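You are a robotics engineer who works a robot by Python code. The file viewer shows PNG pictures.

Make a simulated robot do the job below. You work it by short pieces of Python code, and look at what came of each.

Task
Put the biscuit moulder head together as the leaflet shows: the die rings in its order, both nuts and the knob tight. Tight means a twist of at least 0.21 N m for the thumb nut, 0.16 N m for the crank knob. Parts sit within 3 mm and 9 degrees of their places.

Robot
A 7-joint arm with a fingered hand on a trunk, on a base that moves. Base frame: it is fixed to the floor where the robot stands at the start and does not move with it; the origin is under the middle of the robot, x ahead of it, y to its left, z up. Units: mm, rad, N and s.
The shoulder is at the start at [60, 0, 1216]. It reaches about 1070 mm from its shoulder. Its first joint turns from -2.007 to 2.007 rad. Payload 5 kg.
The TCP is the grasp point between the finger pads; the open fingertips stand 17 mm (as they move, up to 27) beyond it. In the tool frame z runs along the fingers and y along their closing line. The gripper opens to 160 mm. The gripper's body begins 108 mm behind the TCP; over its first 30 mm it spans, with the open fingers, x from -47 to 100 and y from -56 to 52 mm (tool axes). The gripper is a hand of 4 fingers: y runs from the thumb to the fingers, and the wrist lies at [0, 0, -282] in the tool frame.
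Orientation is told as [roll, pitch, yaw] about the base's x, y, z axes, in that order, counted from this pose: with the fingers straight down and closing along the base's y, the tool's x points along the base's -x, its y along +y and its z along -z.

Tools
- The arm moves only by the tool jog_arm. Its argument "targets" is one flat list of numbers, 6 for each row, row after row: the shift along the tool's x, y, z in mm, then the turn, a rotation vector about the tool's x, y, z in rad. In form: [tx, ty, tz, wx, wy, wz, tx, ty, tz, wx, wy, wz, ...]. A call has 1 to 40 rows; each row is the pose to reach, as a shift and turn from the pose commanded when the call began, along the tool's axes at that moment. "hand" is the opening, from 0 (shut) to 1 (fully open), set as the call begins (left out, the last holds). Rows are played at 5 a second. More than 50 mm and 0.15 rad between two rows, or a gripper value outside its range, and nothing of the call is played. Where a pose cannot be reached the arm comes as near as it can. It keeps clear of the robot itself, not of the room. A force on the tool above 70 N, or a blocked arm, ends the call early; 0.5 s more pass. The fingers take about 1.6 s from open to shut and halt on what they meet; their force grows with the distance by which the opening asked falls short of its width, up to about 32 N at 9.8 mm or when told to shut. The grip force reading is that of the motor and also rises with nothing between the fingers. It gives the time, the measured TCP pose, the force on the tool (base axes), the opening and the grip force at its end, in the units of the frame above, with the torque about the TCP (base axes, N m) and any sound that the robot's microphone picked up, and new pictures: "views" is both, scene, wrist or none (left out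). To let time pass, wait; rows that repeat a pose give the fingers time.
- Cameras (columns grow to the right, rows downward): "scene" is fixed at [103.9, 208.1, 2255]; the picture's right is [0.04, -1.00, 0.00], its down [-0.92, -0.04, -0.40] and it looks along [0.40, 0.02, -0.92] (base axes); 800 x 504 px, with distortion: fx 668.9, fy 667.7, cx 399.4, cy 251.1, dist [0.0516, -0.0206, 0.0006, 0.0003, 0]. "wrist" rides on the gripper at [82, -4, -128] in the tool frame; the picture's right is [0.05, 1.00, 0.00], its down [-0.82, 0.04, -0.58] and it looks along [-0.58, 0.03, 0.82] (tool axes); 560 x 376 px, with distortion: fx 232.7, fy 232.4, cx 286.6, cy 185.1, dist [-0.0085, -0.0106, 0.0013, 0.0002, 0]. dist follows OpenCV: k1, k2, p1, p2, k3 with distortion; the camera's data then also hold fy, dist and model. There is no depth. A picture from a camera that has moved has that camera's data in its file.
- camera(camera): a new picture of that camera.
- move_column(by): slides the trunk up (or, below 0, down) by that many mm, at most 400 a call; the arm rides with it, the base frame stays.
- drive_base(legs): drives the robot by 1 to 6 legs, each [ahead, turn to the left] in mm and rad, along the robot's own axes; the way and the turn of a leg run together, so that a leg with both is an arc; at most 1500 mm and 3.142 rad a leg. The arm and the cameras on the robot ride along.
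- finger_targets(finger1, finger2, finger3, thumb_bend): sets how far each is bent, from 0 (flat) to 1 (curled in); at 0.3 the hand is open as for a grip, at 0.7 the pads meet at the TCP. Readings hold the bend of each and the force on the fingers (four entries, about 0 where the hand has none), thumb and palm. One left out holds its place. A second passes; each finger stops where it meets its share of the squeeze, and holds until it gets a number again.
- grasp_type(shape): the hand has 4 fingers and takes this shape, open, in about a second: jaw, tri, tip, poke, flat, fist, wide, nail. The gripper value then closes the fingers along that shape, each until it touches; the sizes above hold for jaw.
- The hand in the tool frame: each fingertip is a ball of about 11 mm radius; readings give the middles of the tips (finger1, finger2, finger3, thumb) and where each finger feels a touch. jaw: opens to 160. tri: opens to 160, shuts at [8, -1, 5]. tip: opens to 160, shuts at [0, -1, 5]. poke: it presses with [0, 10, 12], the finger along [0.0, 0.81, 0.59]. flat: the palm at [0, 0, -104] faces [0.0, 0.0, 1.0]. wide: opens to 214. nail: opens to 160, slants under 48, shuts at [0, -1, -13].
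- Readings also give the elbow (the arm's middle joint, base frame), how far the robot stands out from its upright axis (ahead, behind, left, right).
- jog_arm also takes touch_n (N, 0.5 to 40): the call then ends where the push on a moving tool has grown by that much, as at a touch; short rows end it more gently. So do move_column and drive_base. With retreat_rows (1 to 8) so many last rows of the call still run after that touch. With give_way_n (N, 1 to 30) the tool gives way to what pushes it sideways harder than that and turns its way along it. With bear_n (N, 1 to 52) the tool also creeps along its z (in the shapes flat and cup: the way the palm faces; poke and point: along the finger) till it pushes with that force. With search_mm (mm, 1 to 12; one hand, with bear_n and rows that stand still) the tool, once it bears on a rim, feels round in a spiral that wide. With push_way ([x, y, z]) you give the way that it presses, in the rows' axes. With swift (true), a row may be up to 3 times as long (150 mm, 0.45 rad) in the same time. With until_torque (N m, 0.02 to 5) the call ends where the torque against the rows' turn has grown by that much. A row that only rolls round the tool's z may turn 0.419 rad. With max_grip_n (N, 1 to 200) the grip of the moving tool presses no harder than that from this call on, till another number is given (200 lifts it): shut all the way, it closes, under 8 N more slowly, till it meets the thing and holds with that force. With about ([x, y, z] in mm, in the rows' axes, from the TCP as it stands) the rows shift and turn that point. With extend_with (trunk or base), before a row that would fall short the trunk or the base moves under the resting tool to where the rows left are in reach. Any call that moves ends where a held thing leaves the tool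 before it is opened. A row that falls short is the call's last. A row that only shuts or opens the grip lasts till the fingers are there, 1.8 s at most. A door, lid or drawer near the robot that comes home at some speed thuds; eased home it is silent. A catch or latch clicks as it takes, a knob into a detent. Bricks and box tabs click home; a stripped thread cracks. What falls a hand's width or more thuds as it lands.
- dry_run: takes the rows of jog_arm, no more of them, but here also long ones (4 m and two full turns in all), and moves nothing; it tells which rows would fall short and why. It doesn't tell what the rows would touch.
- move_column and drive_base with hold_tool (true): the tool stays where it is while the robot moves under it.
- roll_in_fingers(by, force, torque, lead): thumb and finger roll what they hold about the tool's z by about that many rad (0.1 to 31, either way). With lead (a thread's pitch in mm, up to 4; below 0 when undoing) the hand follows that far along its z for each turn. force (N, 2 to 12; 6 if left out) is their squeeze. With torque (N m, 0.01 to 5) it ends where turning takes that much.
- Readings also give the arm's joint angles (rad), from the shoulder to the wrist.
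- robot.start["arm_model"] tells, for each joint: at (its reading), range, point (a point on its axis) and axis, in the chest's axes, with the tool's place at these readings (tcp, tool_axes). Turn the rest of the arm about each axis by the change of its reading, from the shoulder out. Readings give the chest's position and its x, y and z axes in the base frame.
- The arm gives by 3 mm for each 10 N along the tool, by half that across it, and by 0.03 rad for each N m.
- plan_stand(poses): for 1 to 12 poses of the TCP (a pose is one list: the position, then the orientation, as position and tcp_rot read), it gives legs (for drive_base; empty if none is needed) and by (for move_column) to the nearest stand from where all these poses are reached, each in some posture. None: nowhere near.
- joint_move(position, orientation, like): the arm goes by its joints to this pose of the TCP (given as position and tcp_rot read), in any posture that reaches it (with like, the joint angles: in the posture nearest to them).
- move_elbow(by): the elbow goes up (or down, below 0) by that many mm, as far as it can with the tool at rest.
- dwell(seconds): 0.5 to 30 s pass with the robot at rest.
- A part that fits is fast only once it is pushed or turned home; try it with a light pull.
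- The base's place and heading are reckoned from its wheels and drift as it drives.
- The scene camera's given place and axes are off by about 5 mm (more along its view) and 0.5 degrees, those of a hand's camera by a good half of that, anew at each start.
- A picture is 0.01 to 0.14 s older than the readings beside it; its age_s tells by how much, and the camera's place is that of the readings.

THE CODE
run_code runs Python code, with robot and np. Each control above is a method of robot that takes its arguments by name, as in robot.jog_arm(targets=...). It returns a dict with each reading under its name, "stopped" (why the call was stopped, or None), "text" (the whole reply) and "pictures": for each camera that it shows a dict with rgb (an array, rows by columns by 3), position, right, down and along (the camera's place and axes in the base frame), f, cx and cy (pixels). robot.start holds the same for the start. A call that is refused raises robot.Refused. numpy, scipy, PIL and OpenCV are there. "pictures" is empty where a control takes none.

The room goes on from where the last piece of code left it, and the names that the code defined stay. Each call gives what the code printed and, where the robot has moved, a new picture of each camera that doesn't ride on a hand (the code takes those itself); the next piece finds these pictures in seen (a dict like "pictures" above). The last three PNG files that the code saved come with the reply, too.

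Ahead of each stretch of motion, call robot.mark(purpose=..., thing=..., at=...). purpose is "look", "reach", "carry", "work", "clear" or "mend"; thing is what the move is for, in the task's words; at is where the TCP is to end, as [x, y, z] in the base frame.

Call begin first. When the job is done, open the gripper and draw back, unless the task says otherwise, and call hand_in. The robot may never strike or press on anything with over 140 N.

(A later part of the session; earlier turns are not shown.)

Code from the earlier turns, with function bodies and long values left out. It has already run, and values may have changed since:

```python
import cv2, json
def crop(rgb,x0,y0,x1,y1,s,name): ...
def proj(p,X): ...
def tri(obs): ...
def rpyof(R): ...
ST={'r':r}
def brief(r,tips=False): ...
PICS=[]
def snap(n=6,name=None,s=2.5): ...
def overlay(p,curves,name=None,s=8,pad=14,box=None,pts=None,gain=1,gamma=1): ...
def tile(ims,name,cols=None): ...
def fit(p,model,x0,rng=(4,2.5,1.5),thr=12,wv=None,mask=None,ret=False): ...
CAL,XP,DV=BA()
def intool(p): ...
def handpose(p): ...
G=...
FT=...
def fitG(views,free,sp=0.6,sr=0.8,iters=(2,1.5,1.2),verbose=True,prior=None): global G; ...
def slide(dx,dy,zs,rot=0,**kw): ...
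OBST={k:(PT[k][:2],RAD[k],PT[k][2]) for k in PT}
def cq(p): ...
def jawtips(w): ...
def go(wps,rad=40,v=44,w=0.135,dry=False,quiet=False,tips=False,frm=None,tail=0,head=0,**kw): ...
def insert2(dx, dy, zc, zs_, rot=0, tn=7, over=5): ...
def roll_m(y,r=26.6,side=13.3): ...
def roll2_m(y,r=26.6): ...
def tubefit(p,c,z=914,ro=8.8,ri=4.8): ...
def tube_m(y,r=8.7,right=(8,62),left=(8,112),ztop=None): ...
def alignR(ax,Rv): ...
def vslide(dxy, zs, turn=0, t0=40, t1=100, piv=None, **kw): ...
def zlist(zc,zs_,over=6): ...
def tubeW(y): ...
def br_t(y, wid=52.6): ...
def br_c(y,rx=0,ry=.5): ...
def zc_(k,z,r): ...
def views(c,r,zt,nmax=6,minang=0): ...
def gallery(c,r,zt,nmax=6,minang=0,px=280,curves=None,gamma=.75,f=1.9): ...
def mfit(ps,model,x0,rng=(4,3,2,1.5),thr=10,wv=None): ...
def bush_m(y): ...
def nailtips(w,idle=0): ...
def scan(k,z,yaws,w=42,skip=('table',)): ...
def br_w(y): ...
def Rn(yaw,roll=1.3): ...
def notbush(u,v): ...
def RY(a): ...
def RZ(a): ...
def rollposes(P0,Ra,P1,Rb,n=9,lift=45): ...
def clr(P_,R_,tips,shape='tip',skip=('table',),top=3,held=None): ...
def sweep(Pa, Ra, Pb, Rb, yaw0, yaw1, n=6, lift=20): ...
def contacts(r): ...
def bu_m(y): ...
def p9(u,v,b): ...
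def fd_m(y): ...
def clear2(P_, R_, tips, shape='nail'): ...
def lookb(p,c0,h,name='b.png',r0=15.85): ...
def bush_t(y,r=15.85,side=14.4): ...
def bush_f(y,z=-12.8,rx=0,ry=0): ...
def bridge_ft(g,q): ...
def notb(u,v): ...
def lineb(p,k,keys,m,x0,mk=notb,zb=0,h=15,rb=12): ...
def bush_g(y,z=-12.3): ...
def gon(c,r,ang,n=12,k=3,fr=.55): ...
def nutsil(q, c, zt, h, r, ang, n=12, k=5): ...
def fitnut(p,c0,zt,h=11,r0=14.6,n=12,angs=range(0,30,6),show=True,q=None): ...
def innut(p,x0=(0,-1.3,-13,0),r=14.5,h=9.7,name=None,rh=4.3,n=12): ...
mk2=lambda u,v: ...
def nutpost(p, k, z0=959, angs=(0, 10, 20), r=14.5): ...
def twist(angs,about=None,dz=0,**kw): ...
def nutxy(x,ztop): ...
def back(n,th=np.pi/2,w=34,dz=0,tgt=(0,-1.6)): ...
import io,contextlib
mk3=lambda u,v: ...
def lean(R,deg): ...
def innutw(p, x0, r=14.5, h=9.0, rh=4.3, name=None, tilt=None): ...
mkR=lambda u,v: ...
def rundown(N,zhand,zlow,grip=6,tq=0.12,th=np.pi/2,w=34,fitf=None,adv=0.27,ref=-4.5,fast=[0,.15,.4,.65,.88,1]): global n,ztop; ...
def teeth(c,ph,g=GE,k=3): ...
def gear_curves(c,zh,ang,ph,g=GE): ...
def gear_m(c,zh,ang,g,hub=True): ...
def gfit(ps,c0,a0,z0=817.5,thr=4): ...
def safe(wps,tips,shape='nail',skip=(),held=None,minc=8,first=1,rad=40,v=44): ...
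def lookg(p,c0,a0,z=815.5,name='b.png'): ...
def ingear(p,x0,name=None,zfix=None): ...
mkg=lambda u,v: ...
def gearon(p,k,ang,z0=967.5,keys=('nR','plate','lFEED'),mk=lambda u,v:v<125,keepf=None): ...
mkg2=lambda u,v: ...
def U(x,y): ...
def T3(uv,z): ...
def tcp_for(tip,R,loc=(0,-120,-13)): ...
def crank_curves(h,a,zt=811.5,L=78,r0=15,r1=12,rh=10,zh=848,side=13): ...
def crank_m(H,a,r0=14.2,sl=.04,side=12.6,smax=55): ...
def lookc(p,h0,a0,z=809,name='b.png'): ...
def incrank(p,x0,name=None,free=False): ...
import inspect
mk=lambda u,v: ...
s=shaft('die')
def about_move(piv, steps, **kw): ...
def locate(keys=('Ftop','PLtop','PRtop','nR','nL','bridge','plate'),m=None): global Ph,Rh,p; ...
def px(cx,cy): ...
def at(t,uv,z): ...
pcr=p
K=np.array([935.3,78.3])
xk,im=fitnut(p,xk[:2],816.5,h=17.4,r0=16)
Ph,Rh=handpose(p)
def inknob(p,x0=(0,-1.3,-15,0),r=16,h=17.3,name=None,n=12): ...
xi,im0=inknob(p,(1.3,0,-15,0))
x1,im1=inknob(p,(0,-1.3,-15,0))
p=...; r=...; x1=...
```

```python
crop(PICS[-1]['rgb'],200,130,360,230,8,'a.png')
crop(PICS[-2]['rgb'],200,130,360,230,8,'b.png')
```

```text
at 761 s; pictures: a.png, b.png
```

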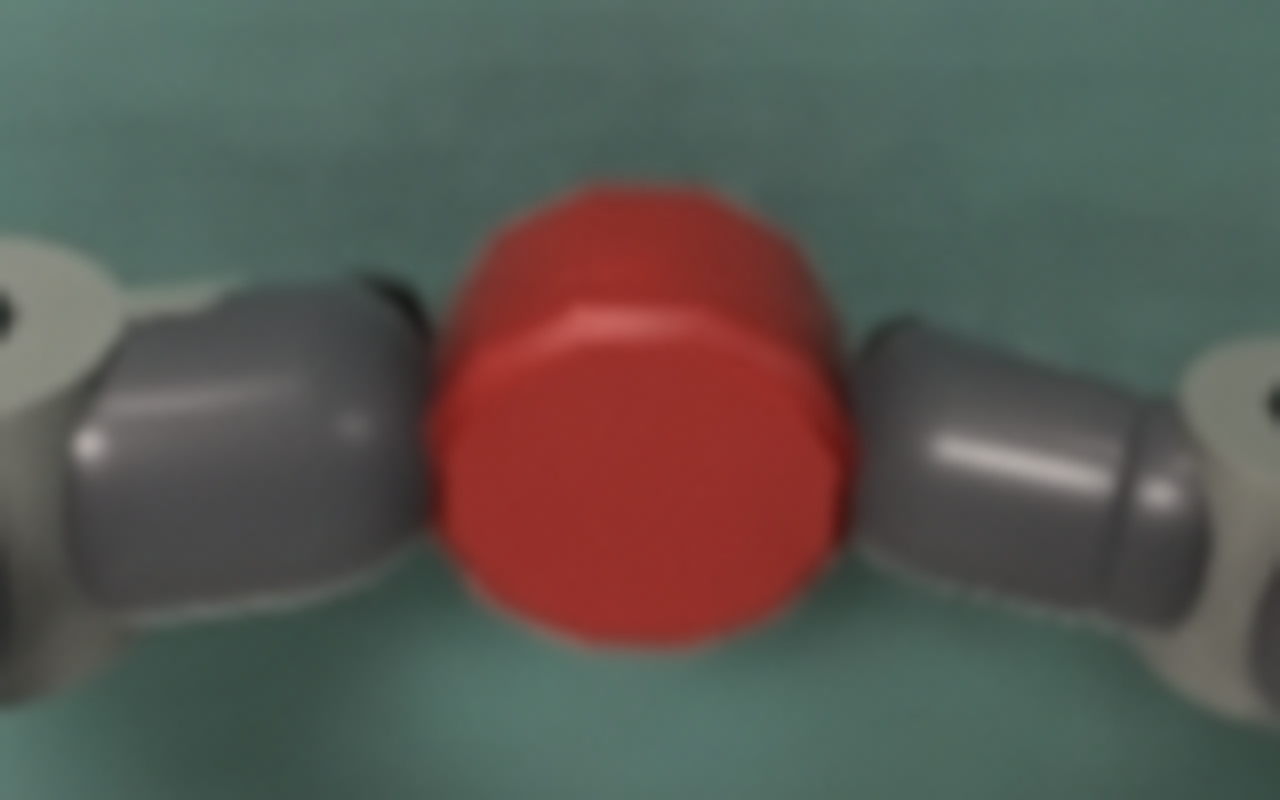

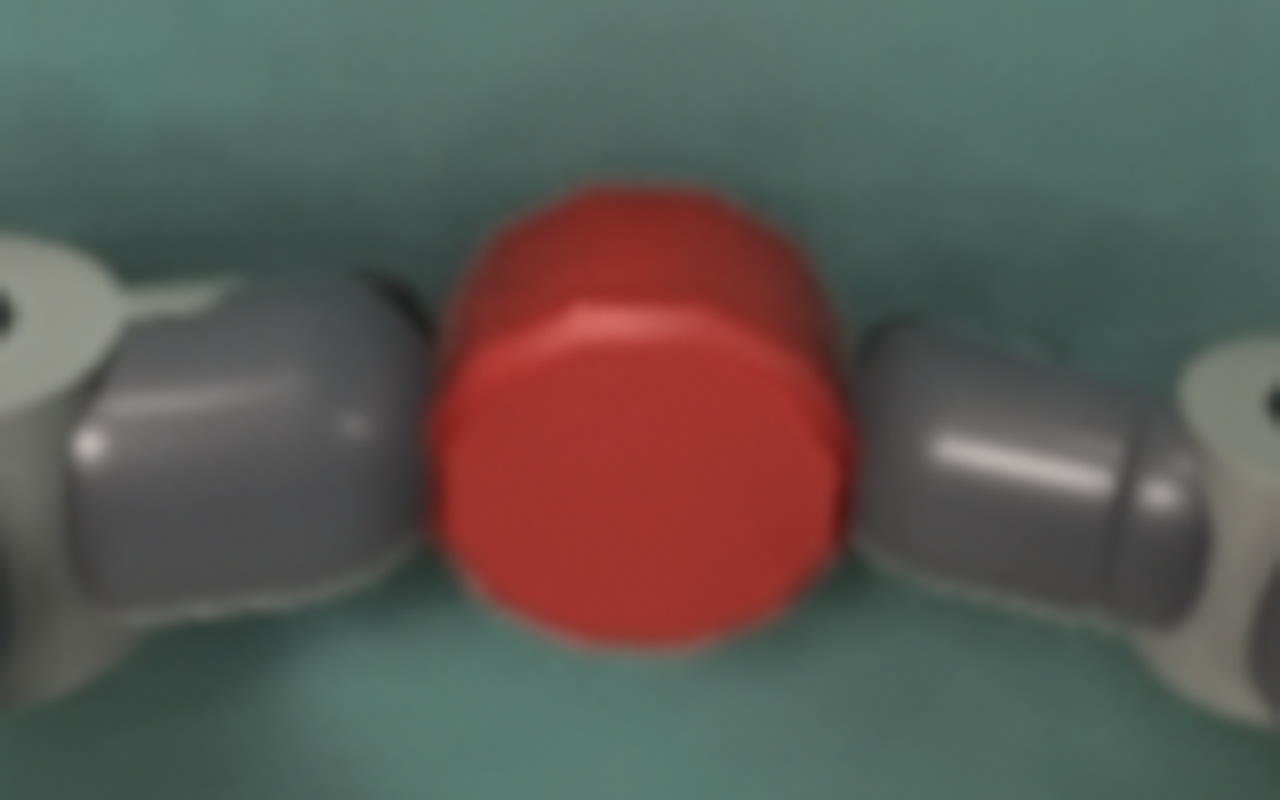

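```python
def inknob(p,x0=(0,-1.3,-15,0),r=16,h=17.3,name=None,n=12):
    t=intool(p)
    X0,T0=gon([0,0,0],r,x0[3],n,5,.7); N=np.c_[T0[:,1],-T0[:,0]]; near=N[:,0]>0; keep=np.abs(N[:,0])>.35
    def m(y):
        X,T=gon([y[0],y[1],y[2]],r,y[3],n,5,.7); X[near,2]+=y[4]
        return X[keep],T[keep]
    x,res,k=fit(t,m,[*x0[:4],h],rng=(4,2.5,1.5,1.2),thr=8,wv=np.array([-1,.7,.3])); print('in hand',np.round(x,2),round(res,2),k,'ray',np.round(proj(t,x[:3]),1))
    return x,overlay(t,[m(x)[0]],name,9,pad=14,gamma=.7)
for pp in PICS[-3:]: x1,im=inknob(pp,(0,-1,-15,0))
xg=x1.copy()
heldk=np.array([[0,-1.3,-8,19]])
Rk=Rn(45,1.0); Pk=np.r_[s[:2],0]-Rk@np.array([x1[0],x1[1],0]); Pk[2]=1022
wps=[([925,76,880],ST['cR']),([830,55,1035],Rn(44,1)),([Pk[0]+8,Pk[1]+2,1045],Rk),(Pk,Rk)]
safe(wps,nailtips(30,2),held=heldk,v=32,skip=('table',))
r=go(wps,v=32,tail=1,tips=True,hand=0,max_grip_n=13); contacts(r)
p=snap(6,'b.png',2.5); x1,im=inknob(p,x1[:4],name='a.png')
```

```text
in hand [  1.83   0.04 -15.5   -0.76  17.02] 0.09 50 ray [280.3 188.2]
in hand [  1.21  -0.48 -16.76  -0.04  17.25] 0.05 50 ray [279.3 190.3]
in hand [  0.8   -0.47 -16.28  -0.35  17.63] 0.09 50 ray [279.3 190.3]
14 [('die', (12.0, 12, 30)), ('ck0', (25.5, 12, 30)), ('ck1', (25.6, 12, 30)), ('ck2', (29.3, 12, 30)), ('ck3', (37.3, 12, 30))]
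t 764.7 P [686.1, 28.9, 1018.7] rpy [ 0.8 -1.  45.1] F [0.0, -0.1, -0.2] M [0.05, 0.01, 0.0] w 28.0 gf 13.0 q [-1.26  0.57 -1.28  2.26 -2.09 -1.01  0.52] chestz 1217.5 ['touch: [-, [0.3, 16.3, -13.4], -, [0.1, -17.1, -13.8]]', "joints allow a turn about the tool's z of: [2.618, -4.014]"]
   tips [[29.8, 95.2, 4.1], [0.7, 24.1, -12.1], [-29.7, 93.8, 4.9], [-0.3, -27.7, -13.8]] ff [0.1, 10.8, 0.1, 0.0, 10.7, 0.0] bend [0.27, 0.69, 0.27, 0.53]
  finger 1 offset [ 5.81 -5.24  1.2 ] down deg -9 at [ 674.3    39.89 1032.32]
  finger 3 offset [-7.8   7.19  0.14] down deg -1 at [ 698.13   16.47 1032.26]
in hand [  2.19  -0.16 -17.77  -1.87  16.32] 0.19 50 ray [279.9 190. ]
at 765 s; pictures: scene, b.png, a.png
```

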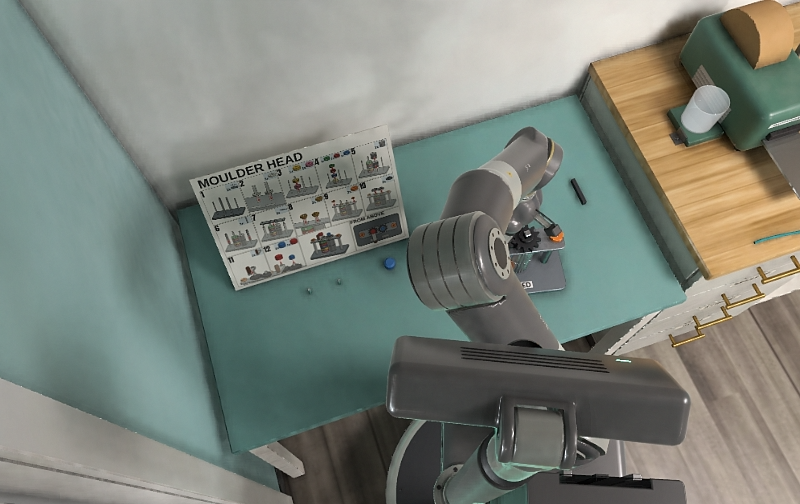

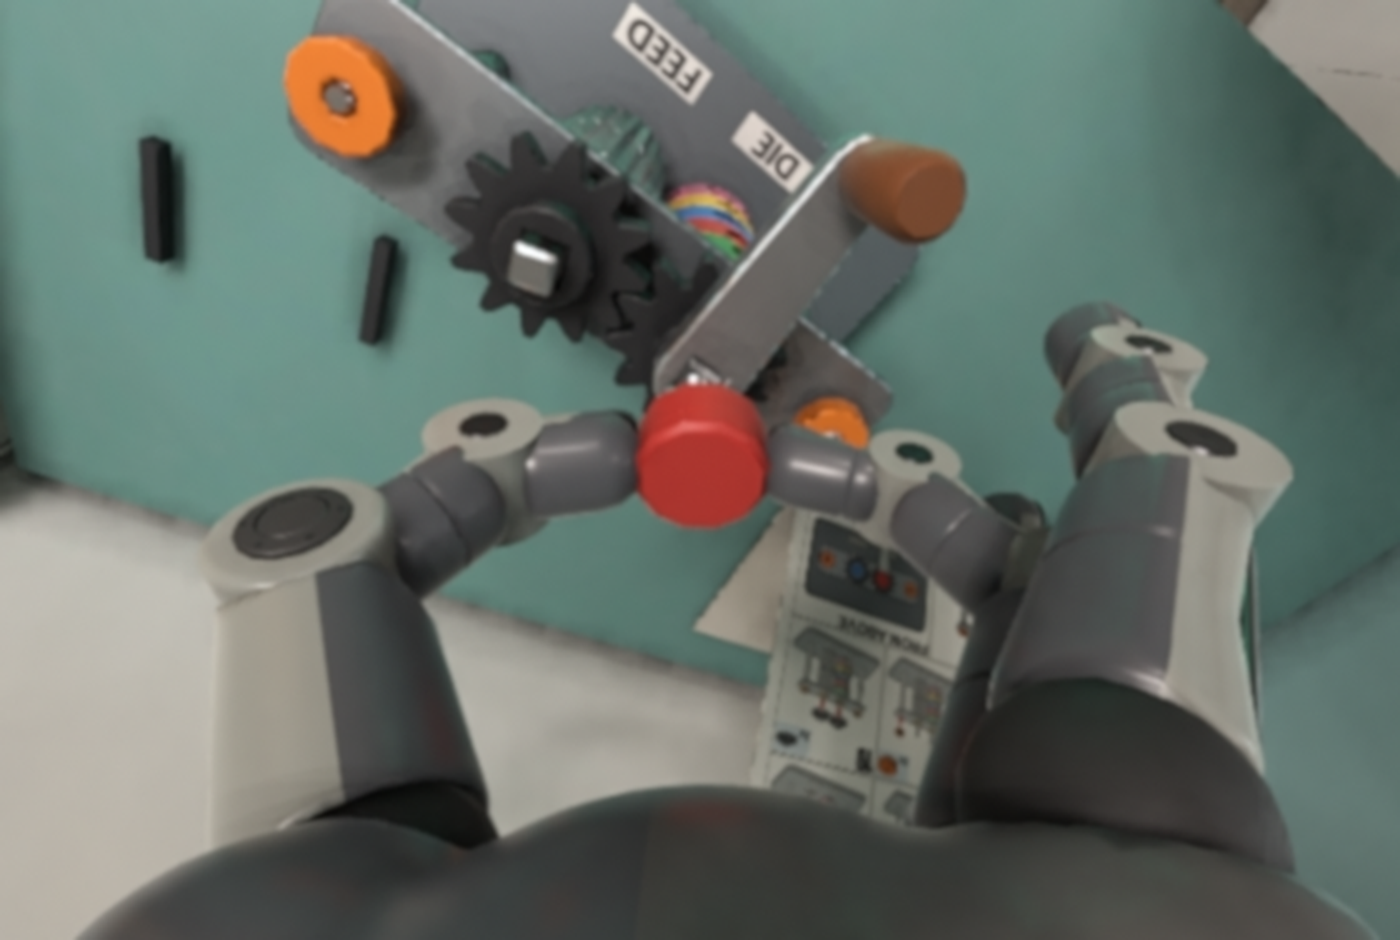

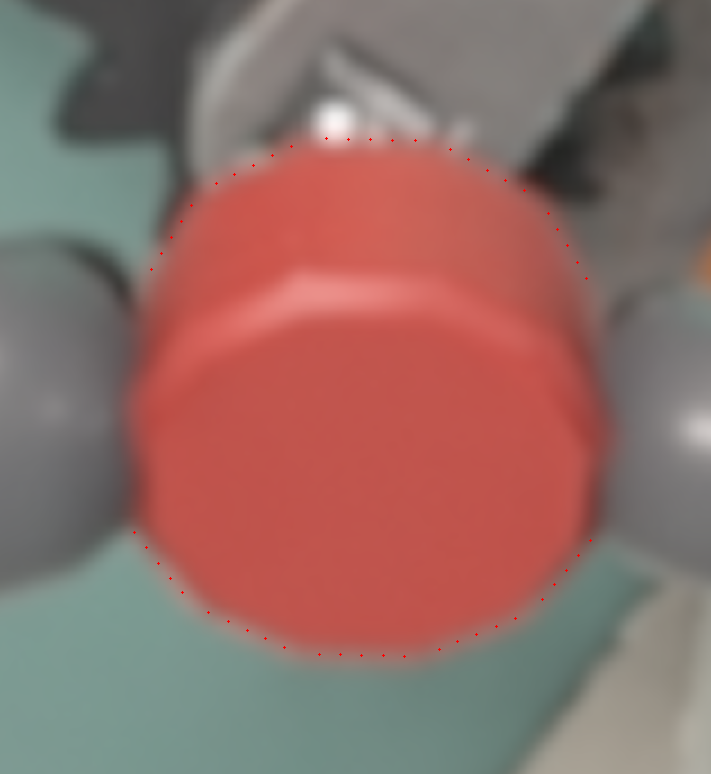

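```python
mk2=lambda u,v:(v<150)&~((u>262)&(u<392)&(v>52)&(v>52+(345-u)*1.05))
locate(keys=('Ftop','PRtop','nR','lFEED','lDIE','bridge'),m=mk2)
q=cq(p); print(DV[id(p)])
for z in (982.6,995.2): print(z,np.round(Rh.T@(np.r_[s[:2],z]-Ph),2))
overlay(q,[FT[k](G,q)[0] for k in ['Ftop','PRtop','nR','lFEED','lDIE','bridge','Dtop','nL']],'a.png',5,box=[100,0,400,200],gamma=.7)
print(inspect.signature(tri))
q0=cq(pcr)
Xh=tri([q0,q],[np.array([276.0,227.6]),np.array([371.6,80.0])]) if len(inspect.signature(tri).parameters)==2 else None
print(Xh)
crop(p['rgb'],330,45,400,105,12,'b.png'); crop(pcr['rgb'],250,200,310,250,12,'c.png')
```

```text
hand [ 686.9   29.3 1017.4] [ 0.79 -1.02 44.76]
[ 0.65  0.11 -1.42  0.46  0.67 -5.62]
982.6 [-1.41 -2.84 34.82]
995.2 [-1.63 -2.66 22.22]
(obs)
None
at 765 s; pictures: a.png, b.png, c.png
```

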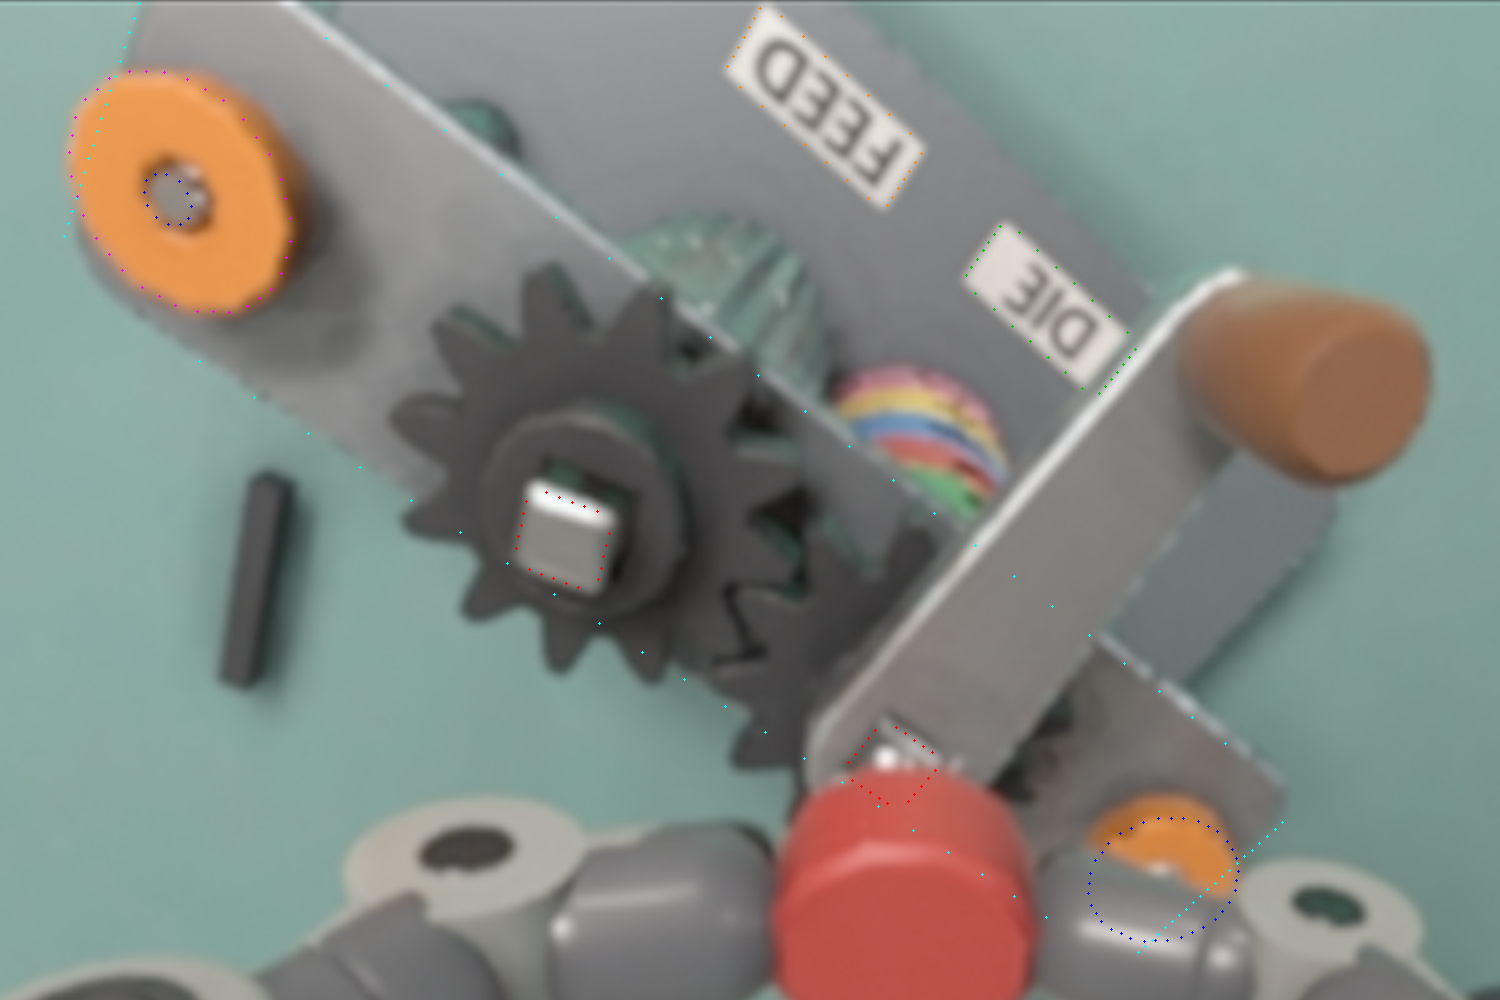

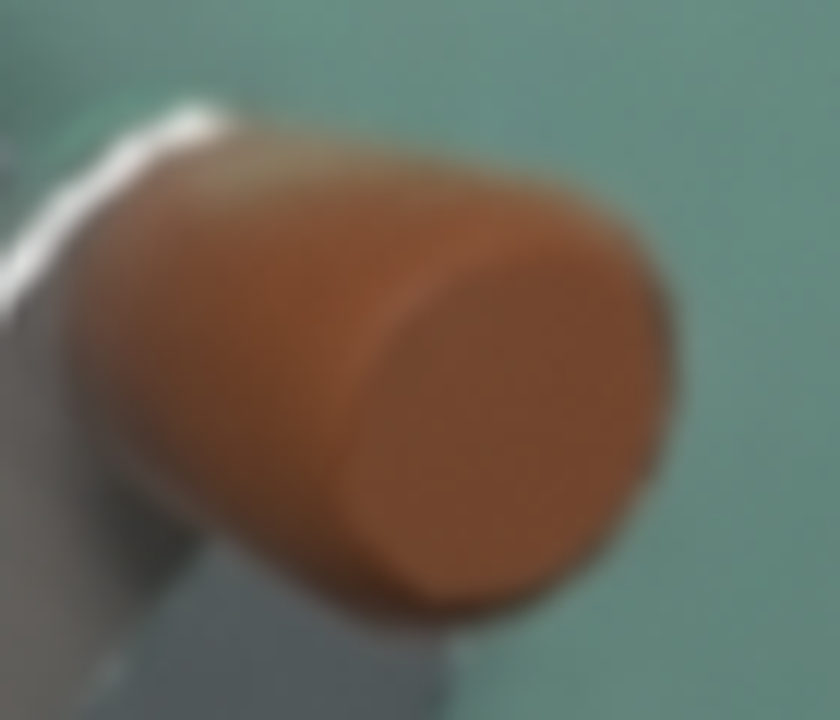

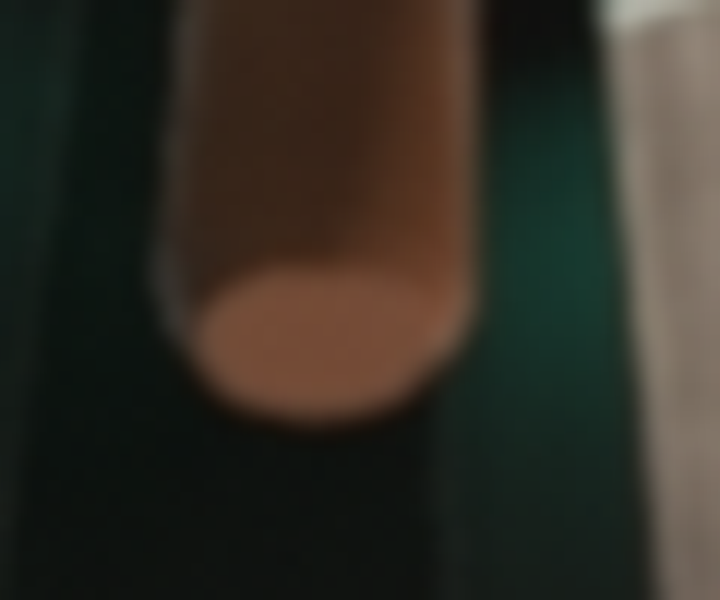

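```python
Xh=tri([(q0,np.array([275.9,228.2])),(q,np.array([372.0,80.2]))]); print(Xh)
Xh=np.ravel(Xh[0]) if isinstance(Xh,tuple) else Xh
dv=Xh[:2]-s[:2]; print('r',np.hypot(*dv),'dir',np.degrees(np.arctan2(dv[1],dv[0]))%360,'z',Xh[2])
# crank top edge heights along the arm from the two views: left/right edges
t=intool(p)
for zt in (-15.5,-16.5,-17.5):
    print(zt,nutxy([x1[0],x1[1],x1[2]],ST['r']['position'][2]-zt))
```

```text
(array([ 611.92,   15.95, 1020.04]), [array([-0.03,  0.02]), array([-0.04, -0.02])])
r 79.1916264191605 dir 189.52728632653836 z 1020.0441366582987
-15.5 [  0.51  -0.15 -15.5 ]
-16.5 [  1.25  -0.16 -16.5 ]
-17.5 [  1.99  -0.16 -17.5 ]
at 765 s; pictures: none, as the robot has not moved
```

```python
KT=np.array([1.1,-0.2,-16.3])
def kerr(): 
    c=Ph+Rh@KT; e=s[:2]-c[:2]; print('knob top',np.round(c,1),'err',np.round(e,2)); return e
e=kerr()
r=vslide(e,[3,9,15,18,19]); brief(r)
locate(keys=('Ftop','PRtop','nR','lFEED','lDIE','bridge'),m=mk2); x1,im=inknob(p,x1[:4]); e=kerr(); q=cq(p)
overlay(q,[FT[k](G,q)[0] for k in ['Ftop','PRtop','nR','lFEED','lDIE','bridge','Dtop','nL']],'a.png',5,box=[90,0,420,230],gamma=.7)
```

```text
knob top [ 686.2   28.  1033.7] err [3.79 1.03]
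t 765.9 P [692.6, 29.7, 999.8] rpy [ 0.9 -0.9 44.9] F [0.5, -0.8, -0.6] M [0.01, 0.01, 0.03] w 28.0 gf 13.5 q [-1.2   0.61 -1.21  2.25 -2.05 -0.98  0.48] chestz 1217.5 ['touch: [-, [0.5, 16.4, -12.7], -, [-0.1, -16.4, -14.2]]', "joints allow a turn about the tool's z of: [2.618, -4.014]"]
hand [692.3  29.9 998.2] [ 0.88 -0.99 44.77]
in hand [  1.33  -0.14 -16.88  -1.23  17.34] 0.1 50 ray [279.9 190.2]
knob top [ 691.6   28.6 1014.5] err [-1.59  0.44]
at 766 s; pictures: scene, a.png
```

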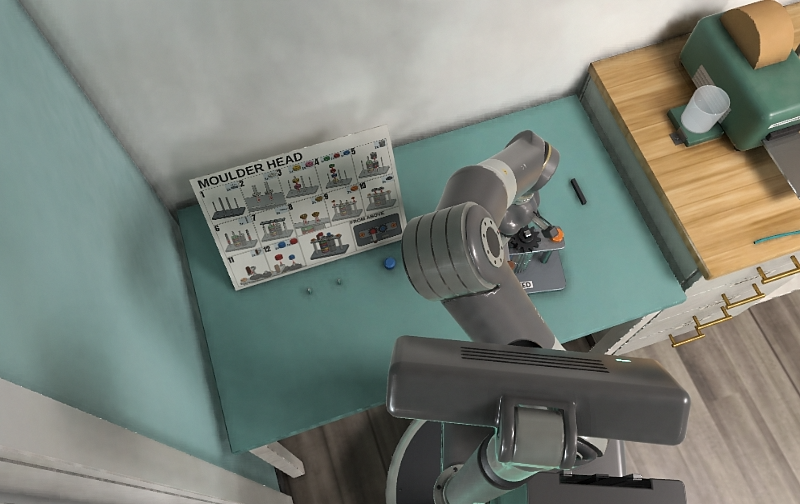

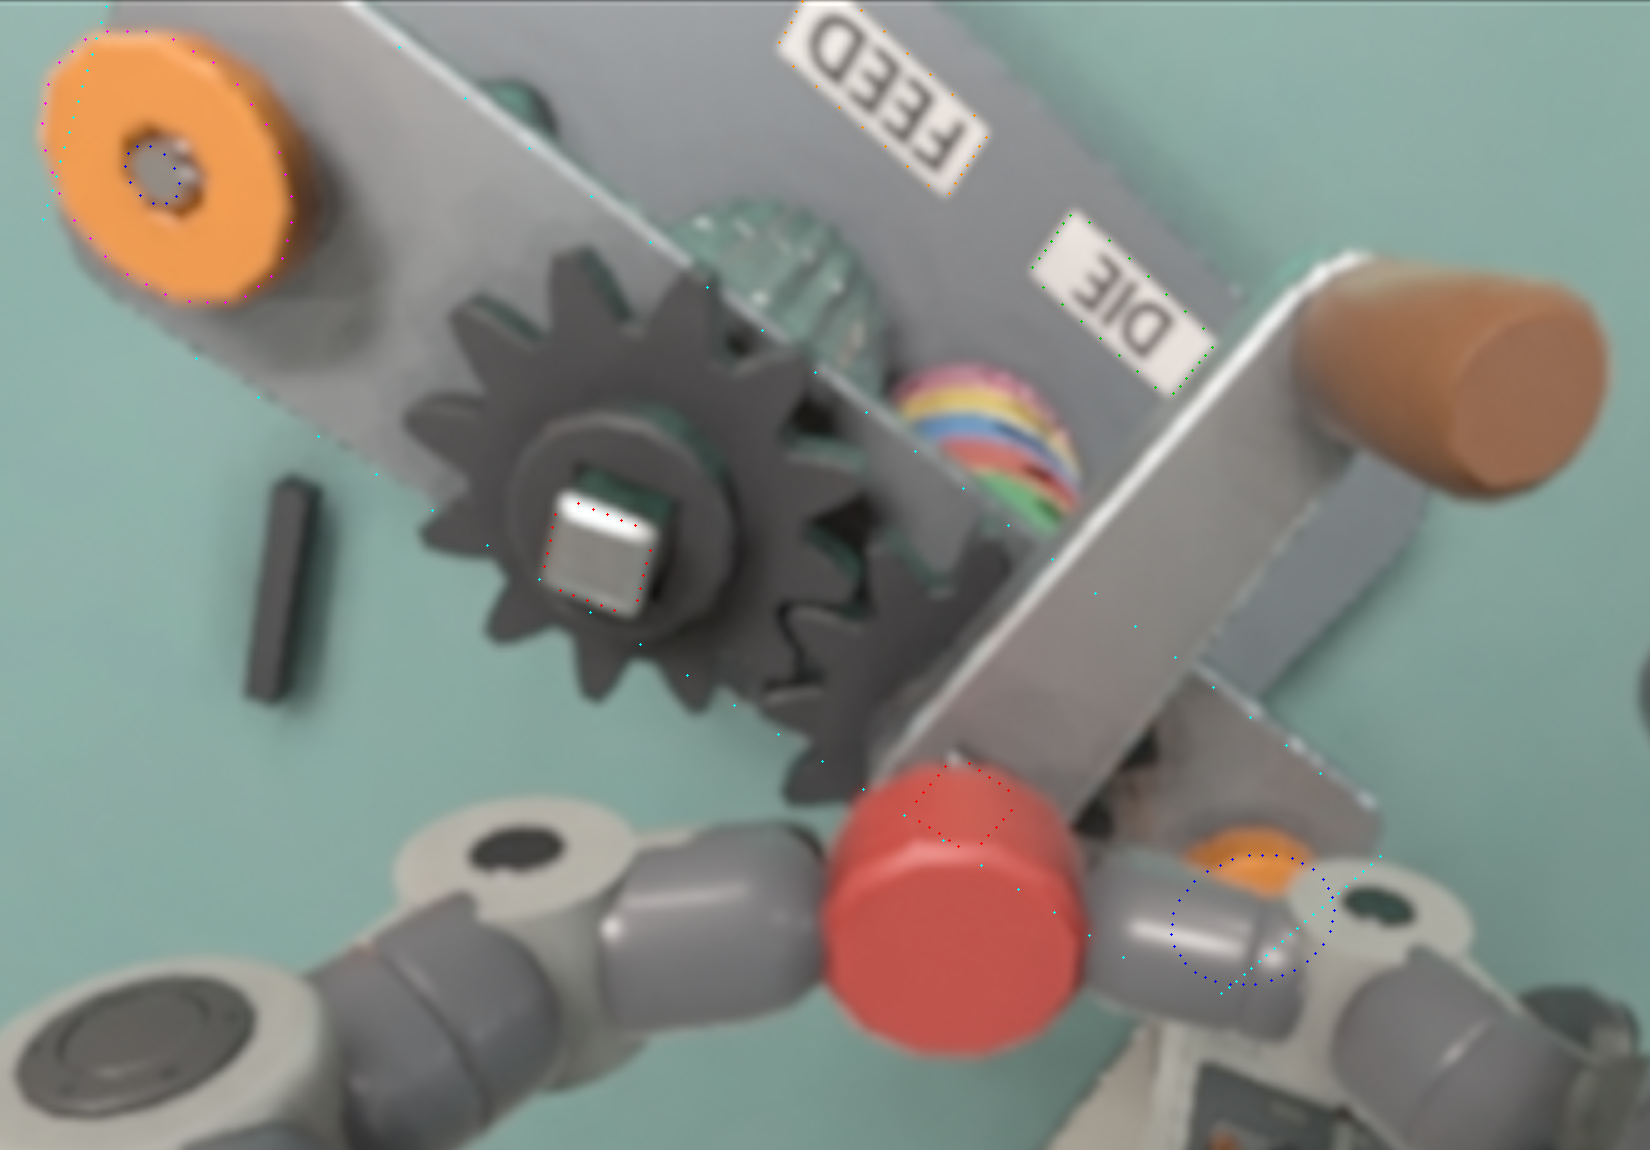

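```python
r=vslide(e*0.9,[0,0.5,1.5,3,4.5,6,7.5,9,10.5,12,13.5],touch_n=2.5); brief(r); contacts(r)
locate(keys=('Ftop','PRtop','nR','lFEED','lDIE','bridge'),m=mk2); x1,im=inknob(p,x1[:4],name='b.png'); e=kerr(); q=cq(p)
crop(p['rgb'],90,0,420,230,5,'a.png')
```

```text
t 768.2 P [689.6, 31.1, 992.1] rpy [ 0.9 -1.  44.9] F [-0.7, -0.4, -1.6] M [0.03, 0.03, 0.0] w 27.6 gf 12.8 q [-1.18  0.62 -1.18  2.26 -2.03 -0.96  0.45] chestz 1217.5 ['touch: [-, [-0.1, 16.6, -11.9], -, [0.7, -17.3, -13.6]]', "joints allow a turn about the tool's z of: [2.618, -4.014]", "stopped in row 9: the force on the tool changed by as much as was asked; the commanded pose now lies on the row's line, as far along as the tool got"]
  finger 1 offset [ 5.86 -4.74 -0.31] down deg 2 at [ 677.93   42.63 1004.26]
  finger 3 offset [-8.05  6.66 -0.05] down deg 0 at [ 701.3    18.03 1005.41]
hand [690.6  29.5 989.8] [ 0.89 -0.99 44.67]
in hand [  2.3   -0.18 -17.52  -0.94  16.59] 0.12 50 ray [279.9 189.6]
knob top [ 690.    28.2 1006.1] err [0.03 0.86]
at 768 s; pictures: scene, b.png, a.png
```

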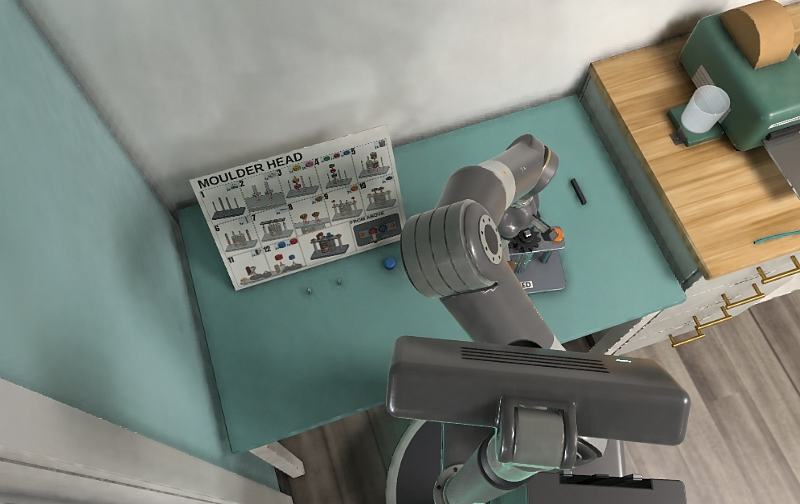

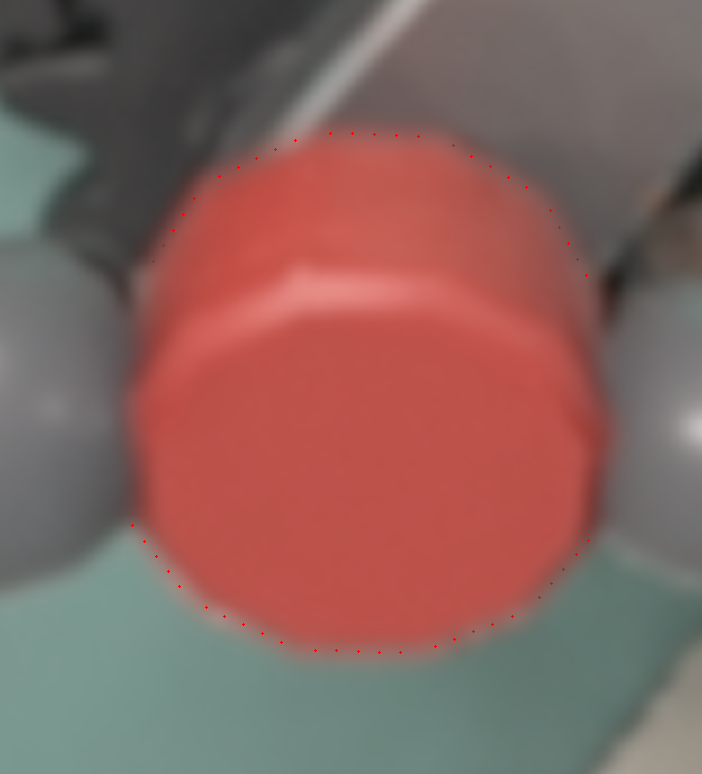

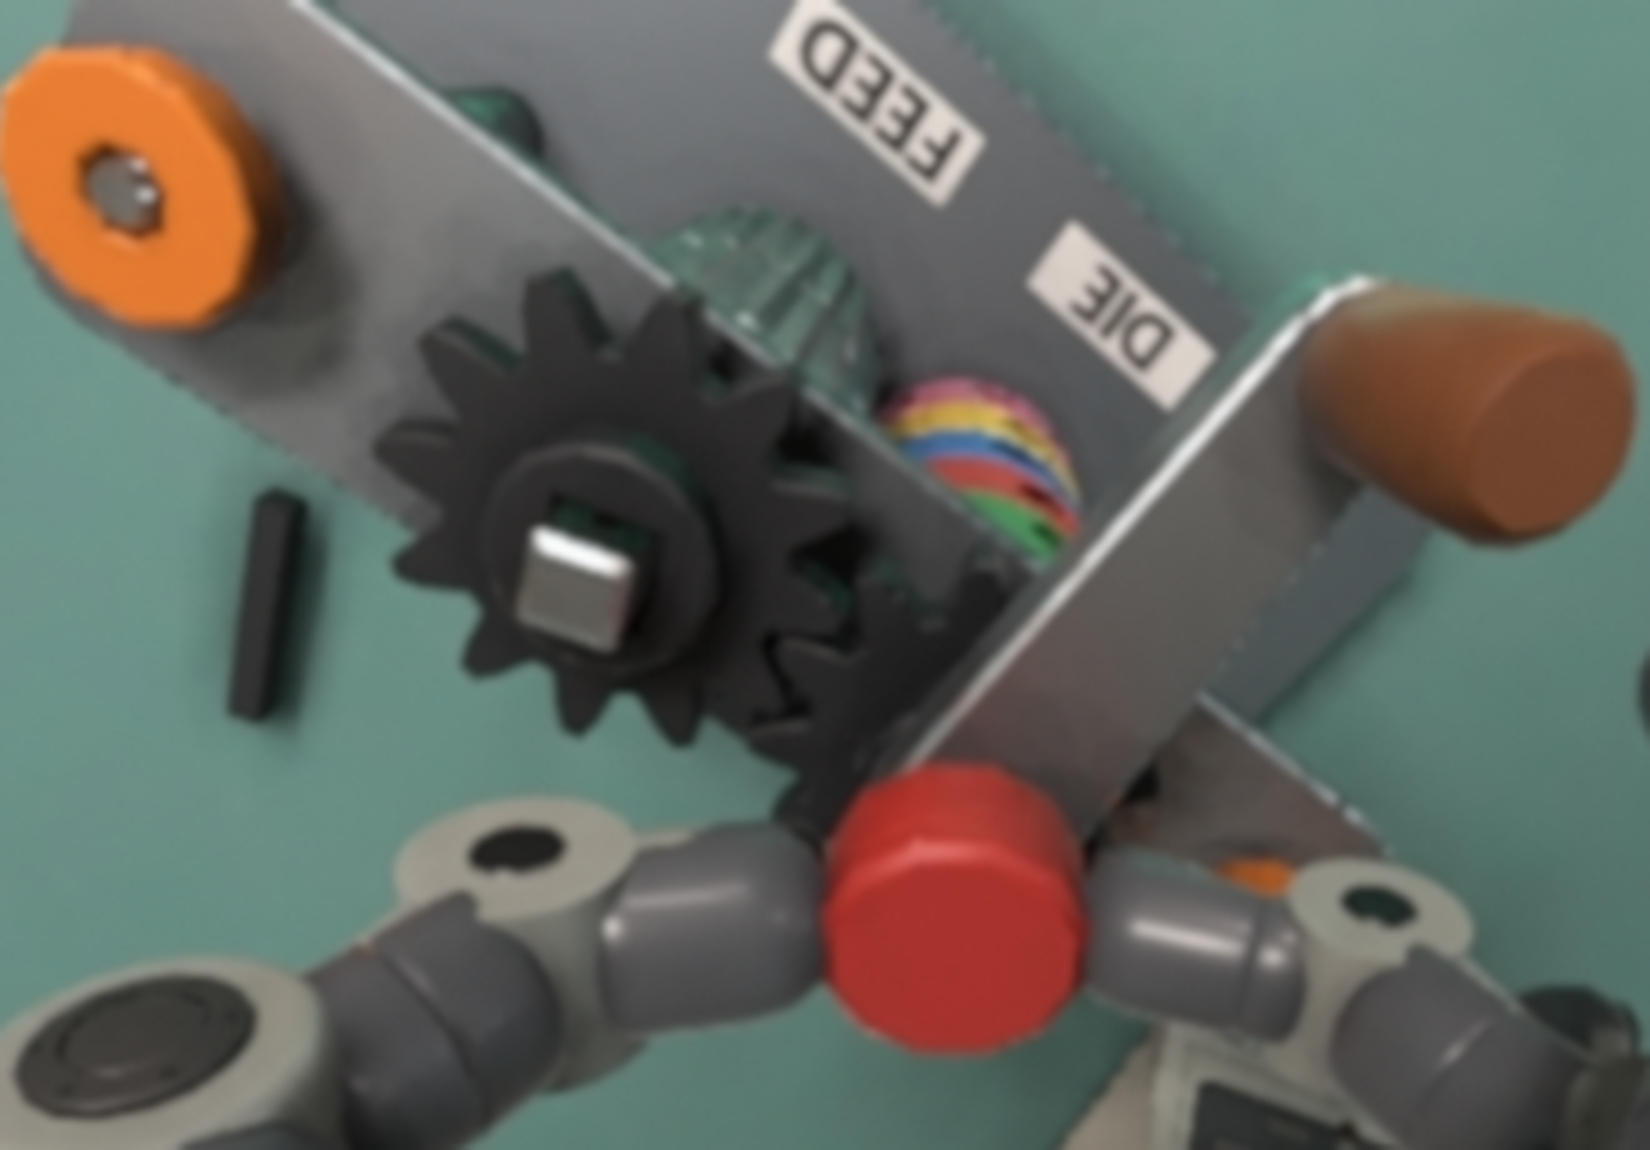

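```python
robot.mark(purpose="work",thing="crank knob",at=[690,29,987])
n=np.array([0.9,0.1,-16.5]); ztop=1008.6
r,a=twist(np.pi/2*np.array([.1,.25,.45,.65,.85,1]),about=[n[0],n[1],0],dz=1.0,until_torque=0.12); brief(r); contacts(r); print(a)
p=snap(6,'a.png',2.5); x1,im=inknob(p,x1[:4],name='b.png')
```

```text
t 770.0 P [690.7, 31.2, 990.4] rpy [  0.9   0.8 -45.2] F [-1.0, -0.3, 0.7] M [-0.03, -0.03, 0.04] w 27.6 gf 13.2 q [-1.26  0.77 -1.31  2.26 -1.83 -1.11  1.96] chestz 1217.5 ['touch: [-, [-1.0, 16.5, -12.3], -, [-0.5, -17.0, -14.3]]', "joints allow a turn about the tool's z of: [1.047, -5.585]"]
  finger 1 offset [-4.2  -6.56  0.05] down deg 0 at [ 703.1    41.85 1002.95]
  finger 3 offset [7.73 7.38 0.67] down deg -4 at [ 678.97   18.57 1004.42]
1.5707963267948966
in hand [  0.74  -0.34 -16.74  -0.4   18.16] 0.19 45 ray [279.5 190.9]
at 770 s; pictures: scene, a.png, b.png
```

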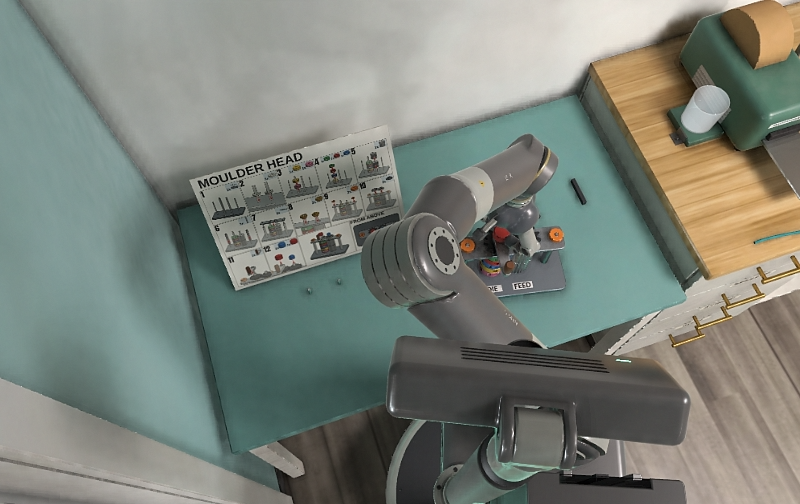

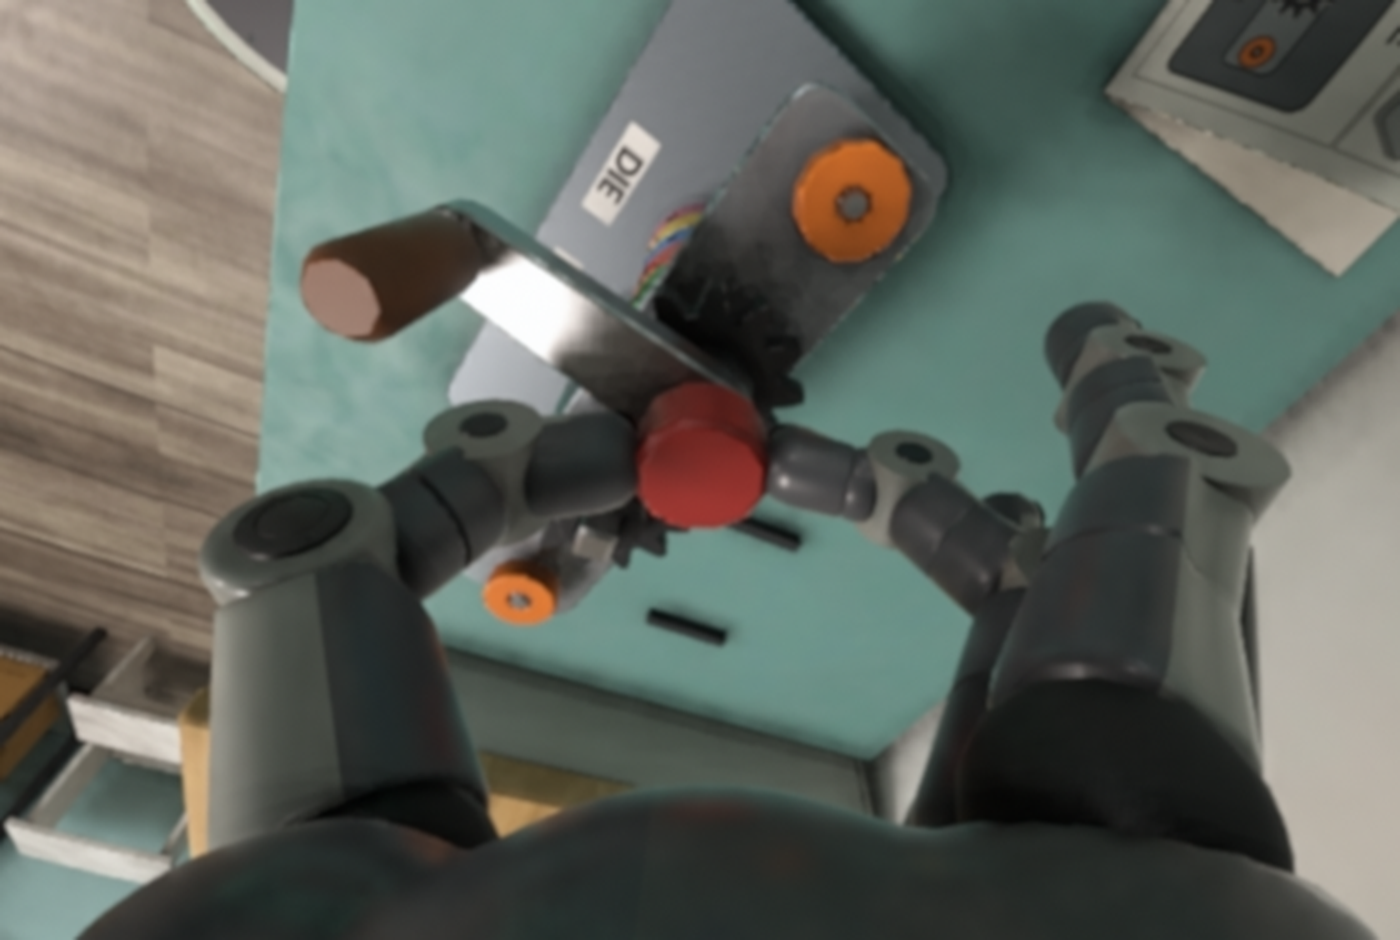

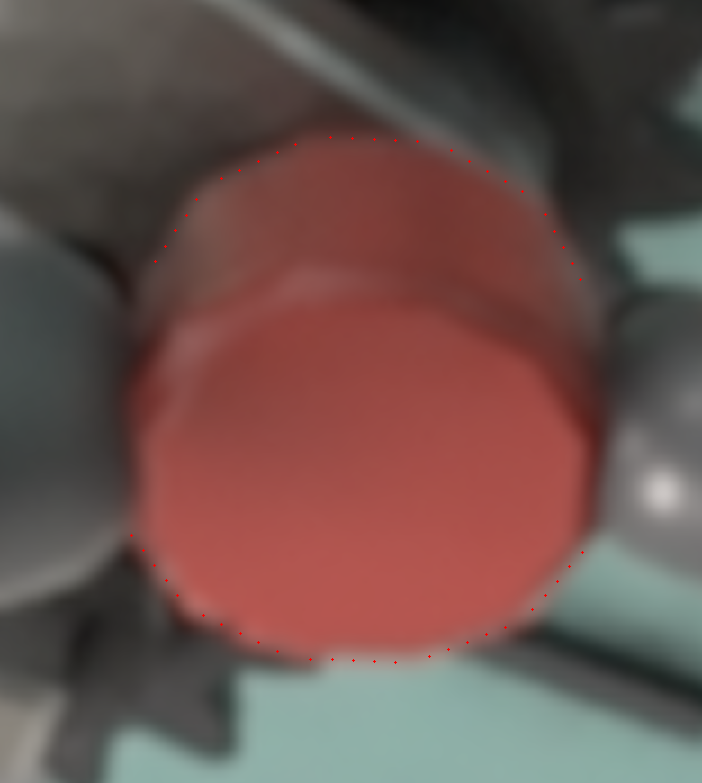

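```python
TG=np.array([0.7,-0.4])
def knobz(p,z0):
    with contextlib.redirect_stdout(io.StringIO()): fitG([(p,['Ftop','PRtop','nR','lFEED','lDIE','bridge'],mk2)],[],sp=1.5,sr=1.5,iters=(4,2.5,1.5,1.2))
    q=cq(p); Ph,Rh=handpose(p); return q,Ph,Rh
def kstrokes(N,grip=7,tq=0.12,dzt=0.3,low=987.3):
    global n,x1,ztop,p
    ims=[]
    for i in range(N):
        dz=float(np.clip(ST['r']['position'][2]-max(ztop-17.3,low),-1,1))*.7
        r,a=back(n,w=43,dz=dz,tgt=TG); sb='back %s %.1f'%(r['position'],np.degrees(r['tcp_rot'][2]))
        with contextlib.redirect_stdout(io.StringIO()): p=snap(3); x1,im=inknob(p,(TG[0],TG[1],r['position'][2]-ztop,0))
        n=nutxy(x1,ztop); q,Ph,Rh=knobz(p,0)
        # height: where the ray to the knob's top centre meets the shaft's axis
        t=intool(p); d=Rh@(x1[:3]-t['position']); c=q['position']; lam=((s[:2]-c[:2])@d[:2])/(d[:2]@d[:2]); top=c+lam*d
        sb+=' top %.1f side %.1f ang %.1f'%(top[2],np.linalg.norm(top[:2]-s[:2]),x1[3]); ims.append(im); PICS.pop()
        if r['stopped'] or np.linalg.norm(n[:2]-TG)>3.5 or abs(x1[3])>8: print(sb,r['stopped'],n); ST['phase']='back'; break
        r,a=twist(np.pi/2*np.array([0,.15,.4,.65,.88,1]),about=[n[0],n[1],0],dz=dzt,hand=0,max_grip_n=grip,until_torque=tq); ST['phase']='turned'
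        ztop-=0.27*a/(np.pi/2)
        with contextlib.redirect_stdout(io.StringIO()): p=snap(2); x1,im=inknob(p,(n[0],n[1],r['position'][2]-ztop,0))
        print(sb,np.round(n[:2],1),'| turn',round(a,2),r['position'],round(np.degrees(r['tcp_rot'][2]),1),r['wrist_force'],r['moment'][2],r['gripper_width'],np.round(x1[:4],1),r['stopped'])
        n=nutxy(x1,ztop); ims.append(im); PICS.pop()
        if r['stopped'] or r['moment'][2]>=0.085 or abs(x1[3])>6: contacts(r); break
    tile([cv2.resize(i,None,fx=.4,fy=.4) for i in ims[-12:]],'b.png',6); return r
ztop=1007.6; n=nutxy(x1,ztop); print(n)
r=kstrokes(3)
```

```text
[  1.09  -0.35 -17.2 ]
back [689.3, 29.6, 991.9] 45.3 top 1004.2 side 0.6 ang -1.0 [ 1.2 -1.4] | turn 1.57 [691.8, 30.3, 989.5] -45.4 [0.4, 3.9, 1.0] 0.05 27.5 [  2.2  -1.  -17.8  -1.9] None
back [688.8, 31.4, 991.2] 45.1 top 1004.0 side 0.5 ang -2.2 [ 1.3 -1.2] | turn 1.57 [692.7, 30.8, 990.0] -45.3 [0.2, 2.8, 0.8] 0.02 27.9 [  2.6  -1.1 -18.5  -5. ] None
back [689.6, 29.8, 989.2] 45.1 top 1003.8 side 0.4 ang -3.0 [1.8 0.2] | turn 1.57 [689.9, 29.7, 989.6] -45.3 [1.5, 5.2, 0.1] 0.04 29.4 [  1.    0.3 -16.8 -10.4] None
  finger 1 offset [-5.9  -6.12  0.27] down deg -2 at [ 702.03   40.2  1002.13]
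  finger 3 offset [ 6.84  9.03 -1.01] down deg 5 at [ 676.46   19.26 1002.98]
at 785 s; pictures: scene, b.png
```

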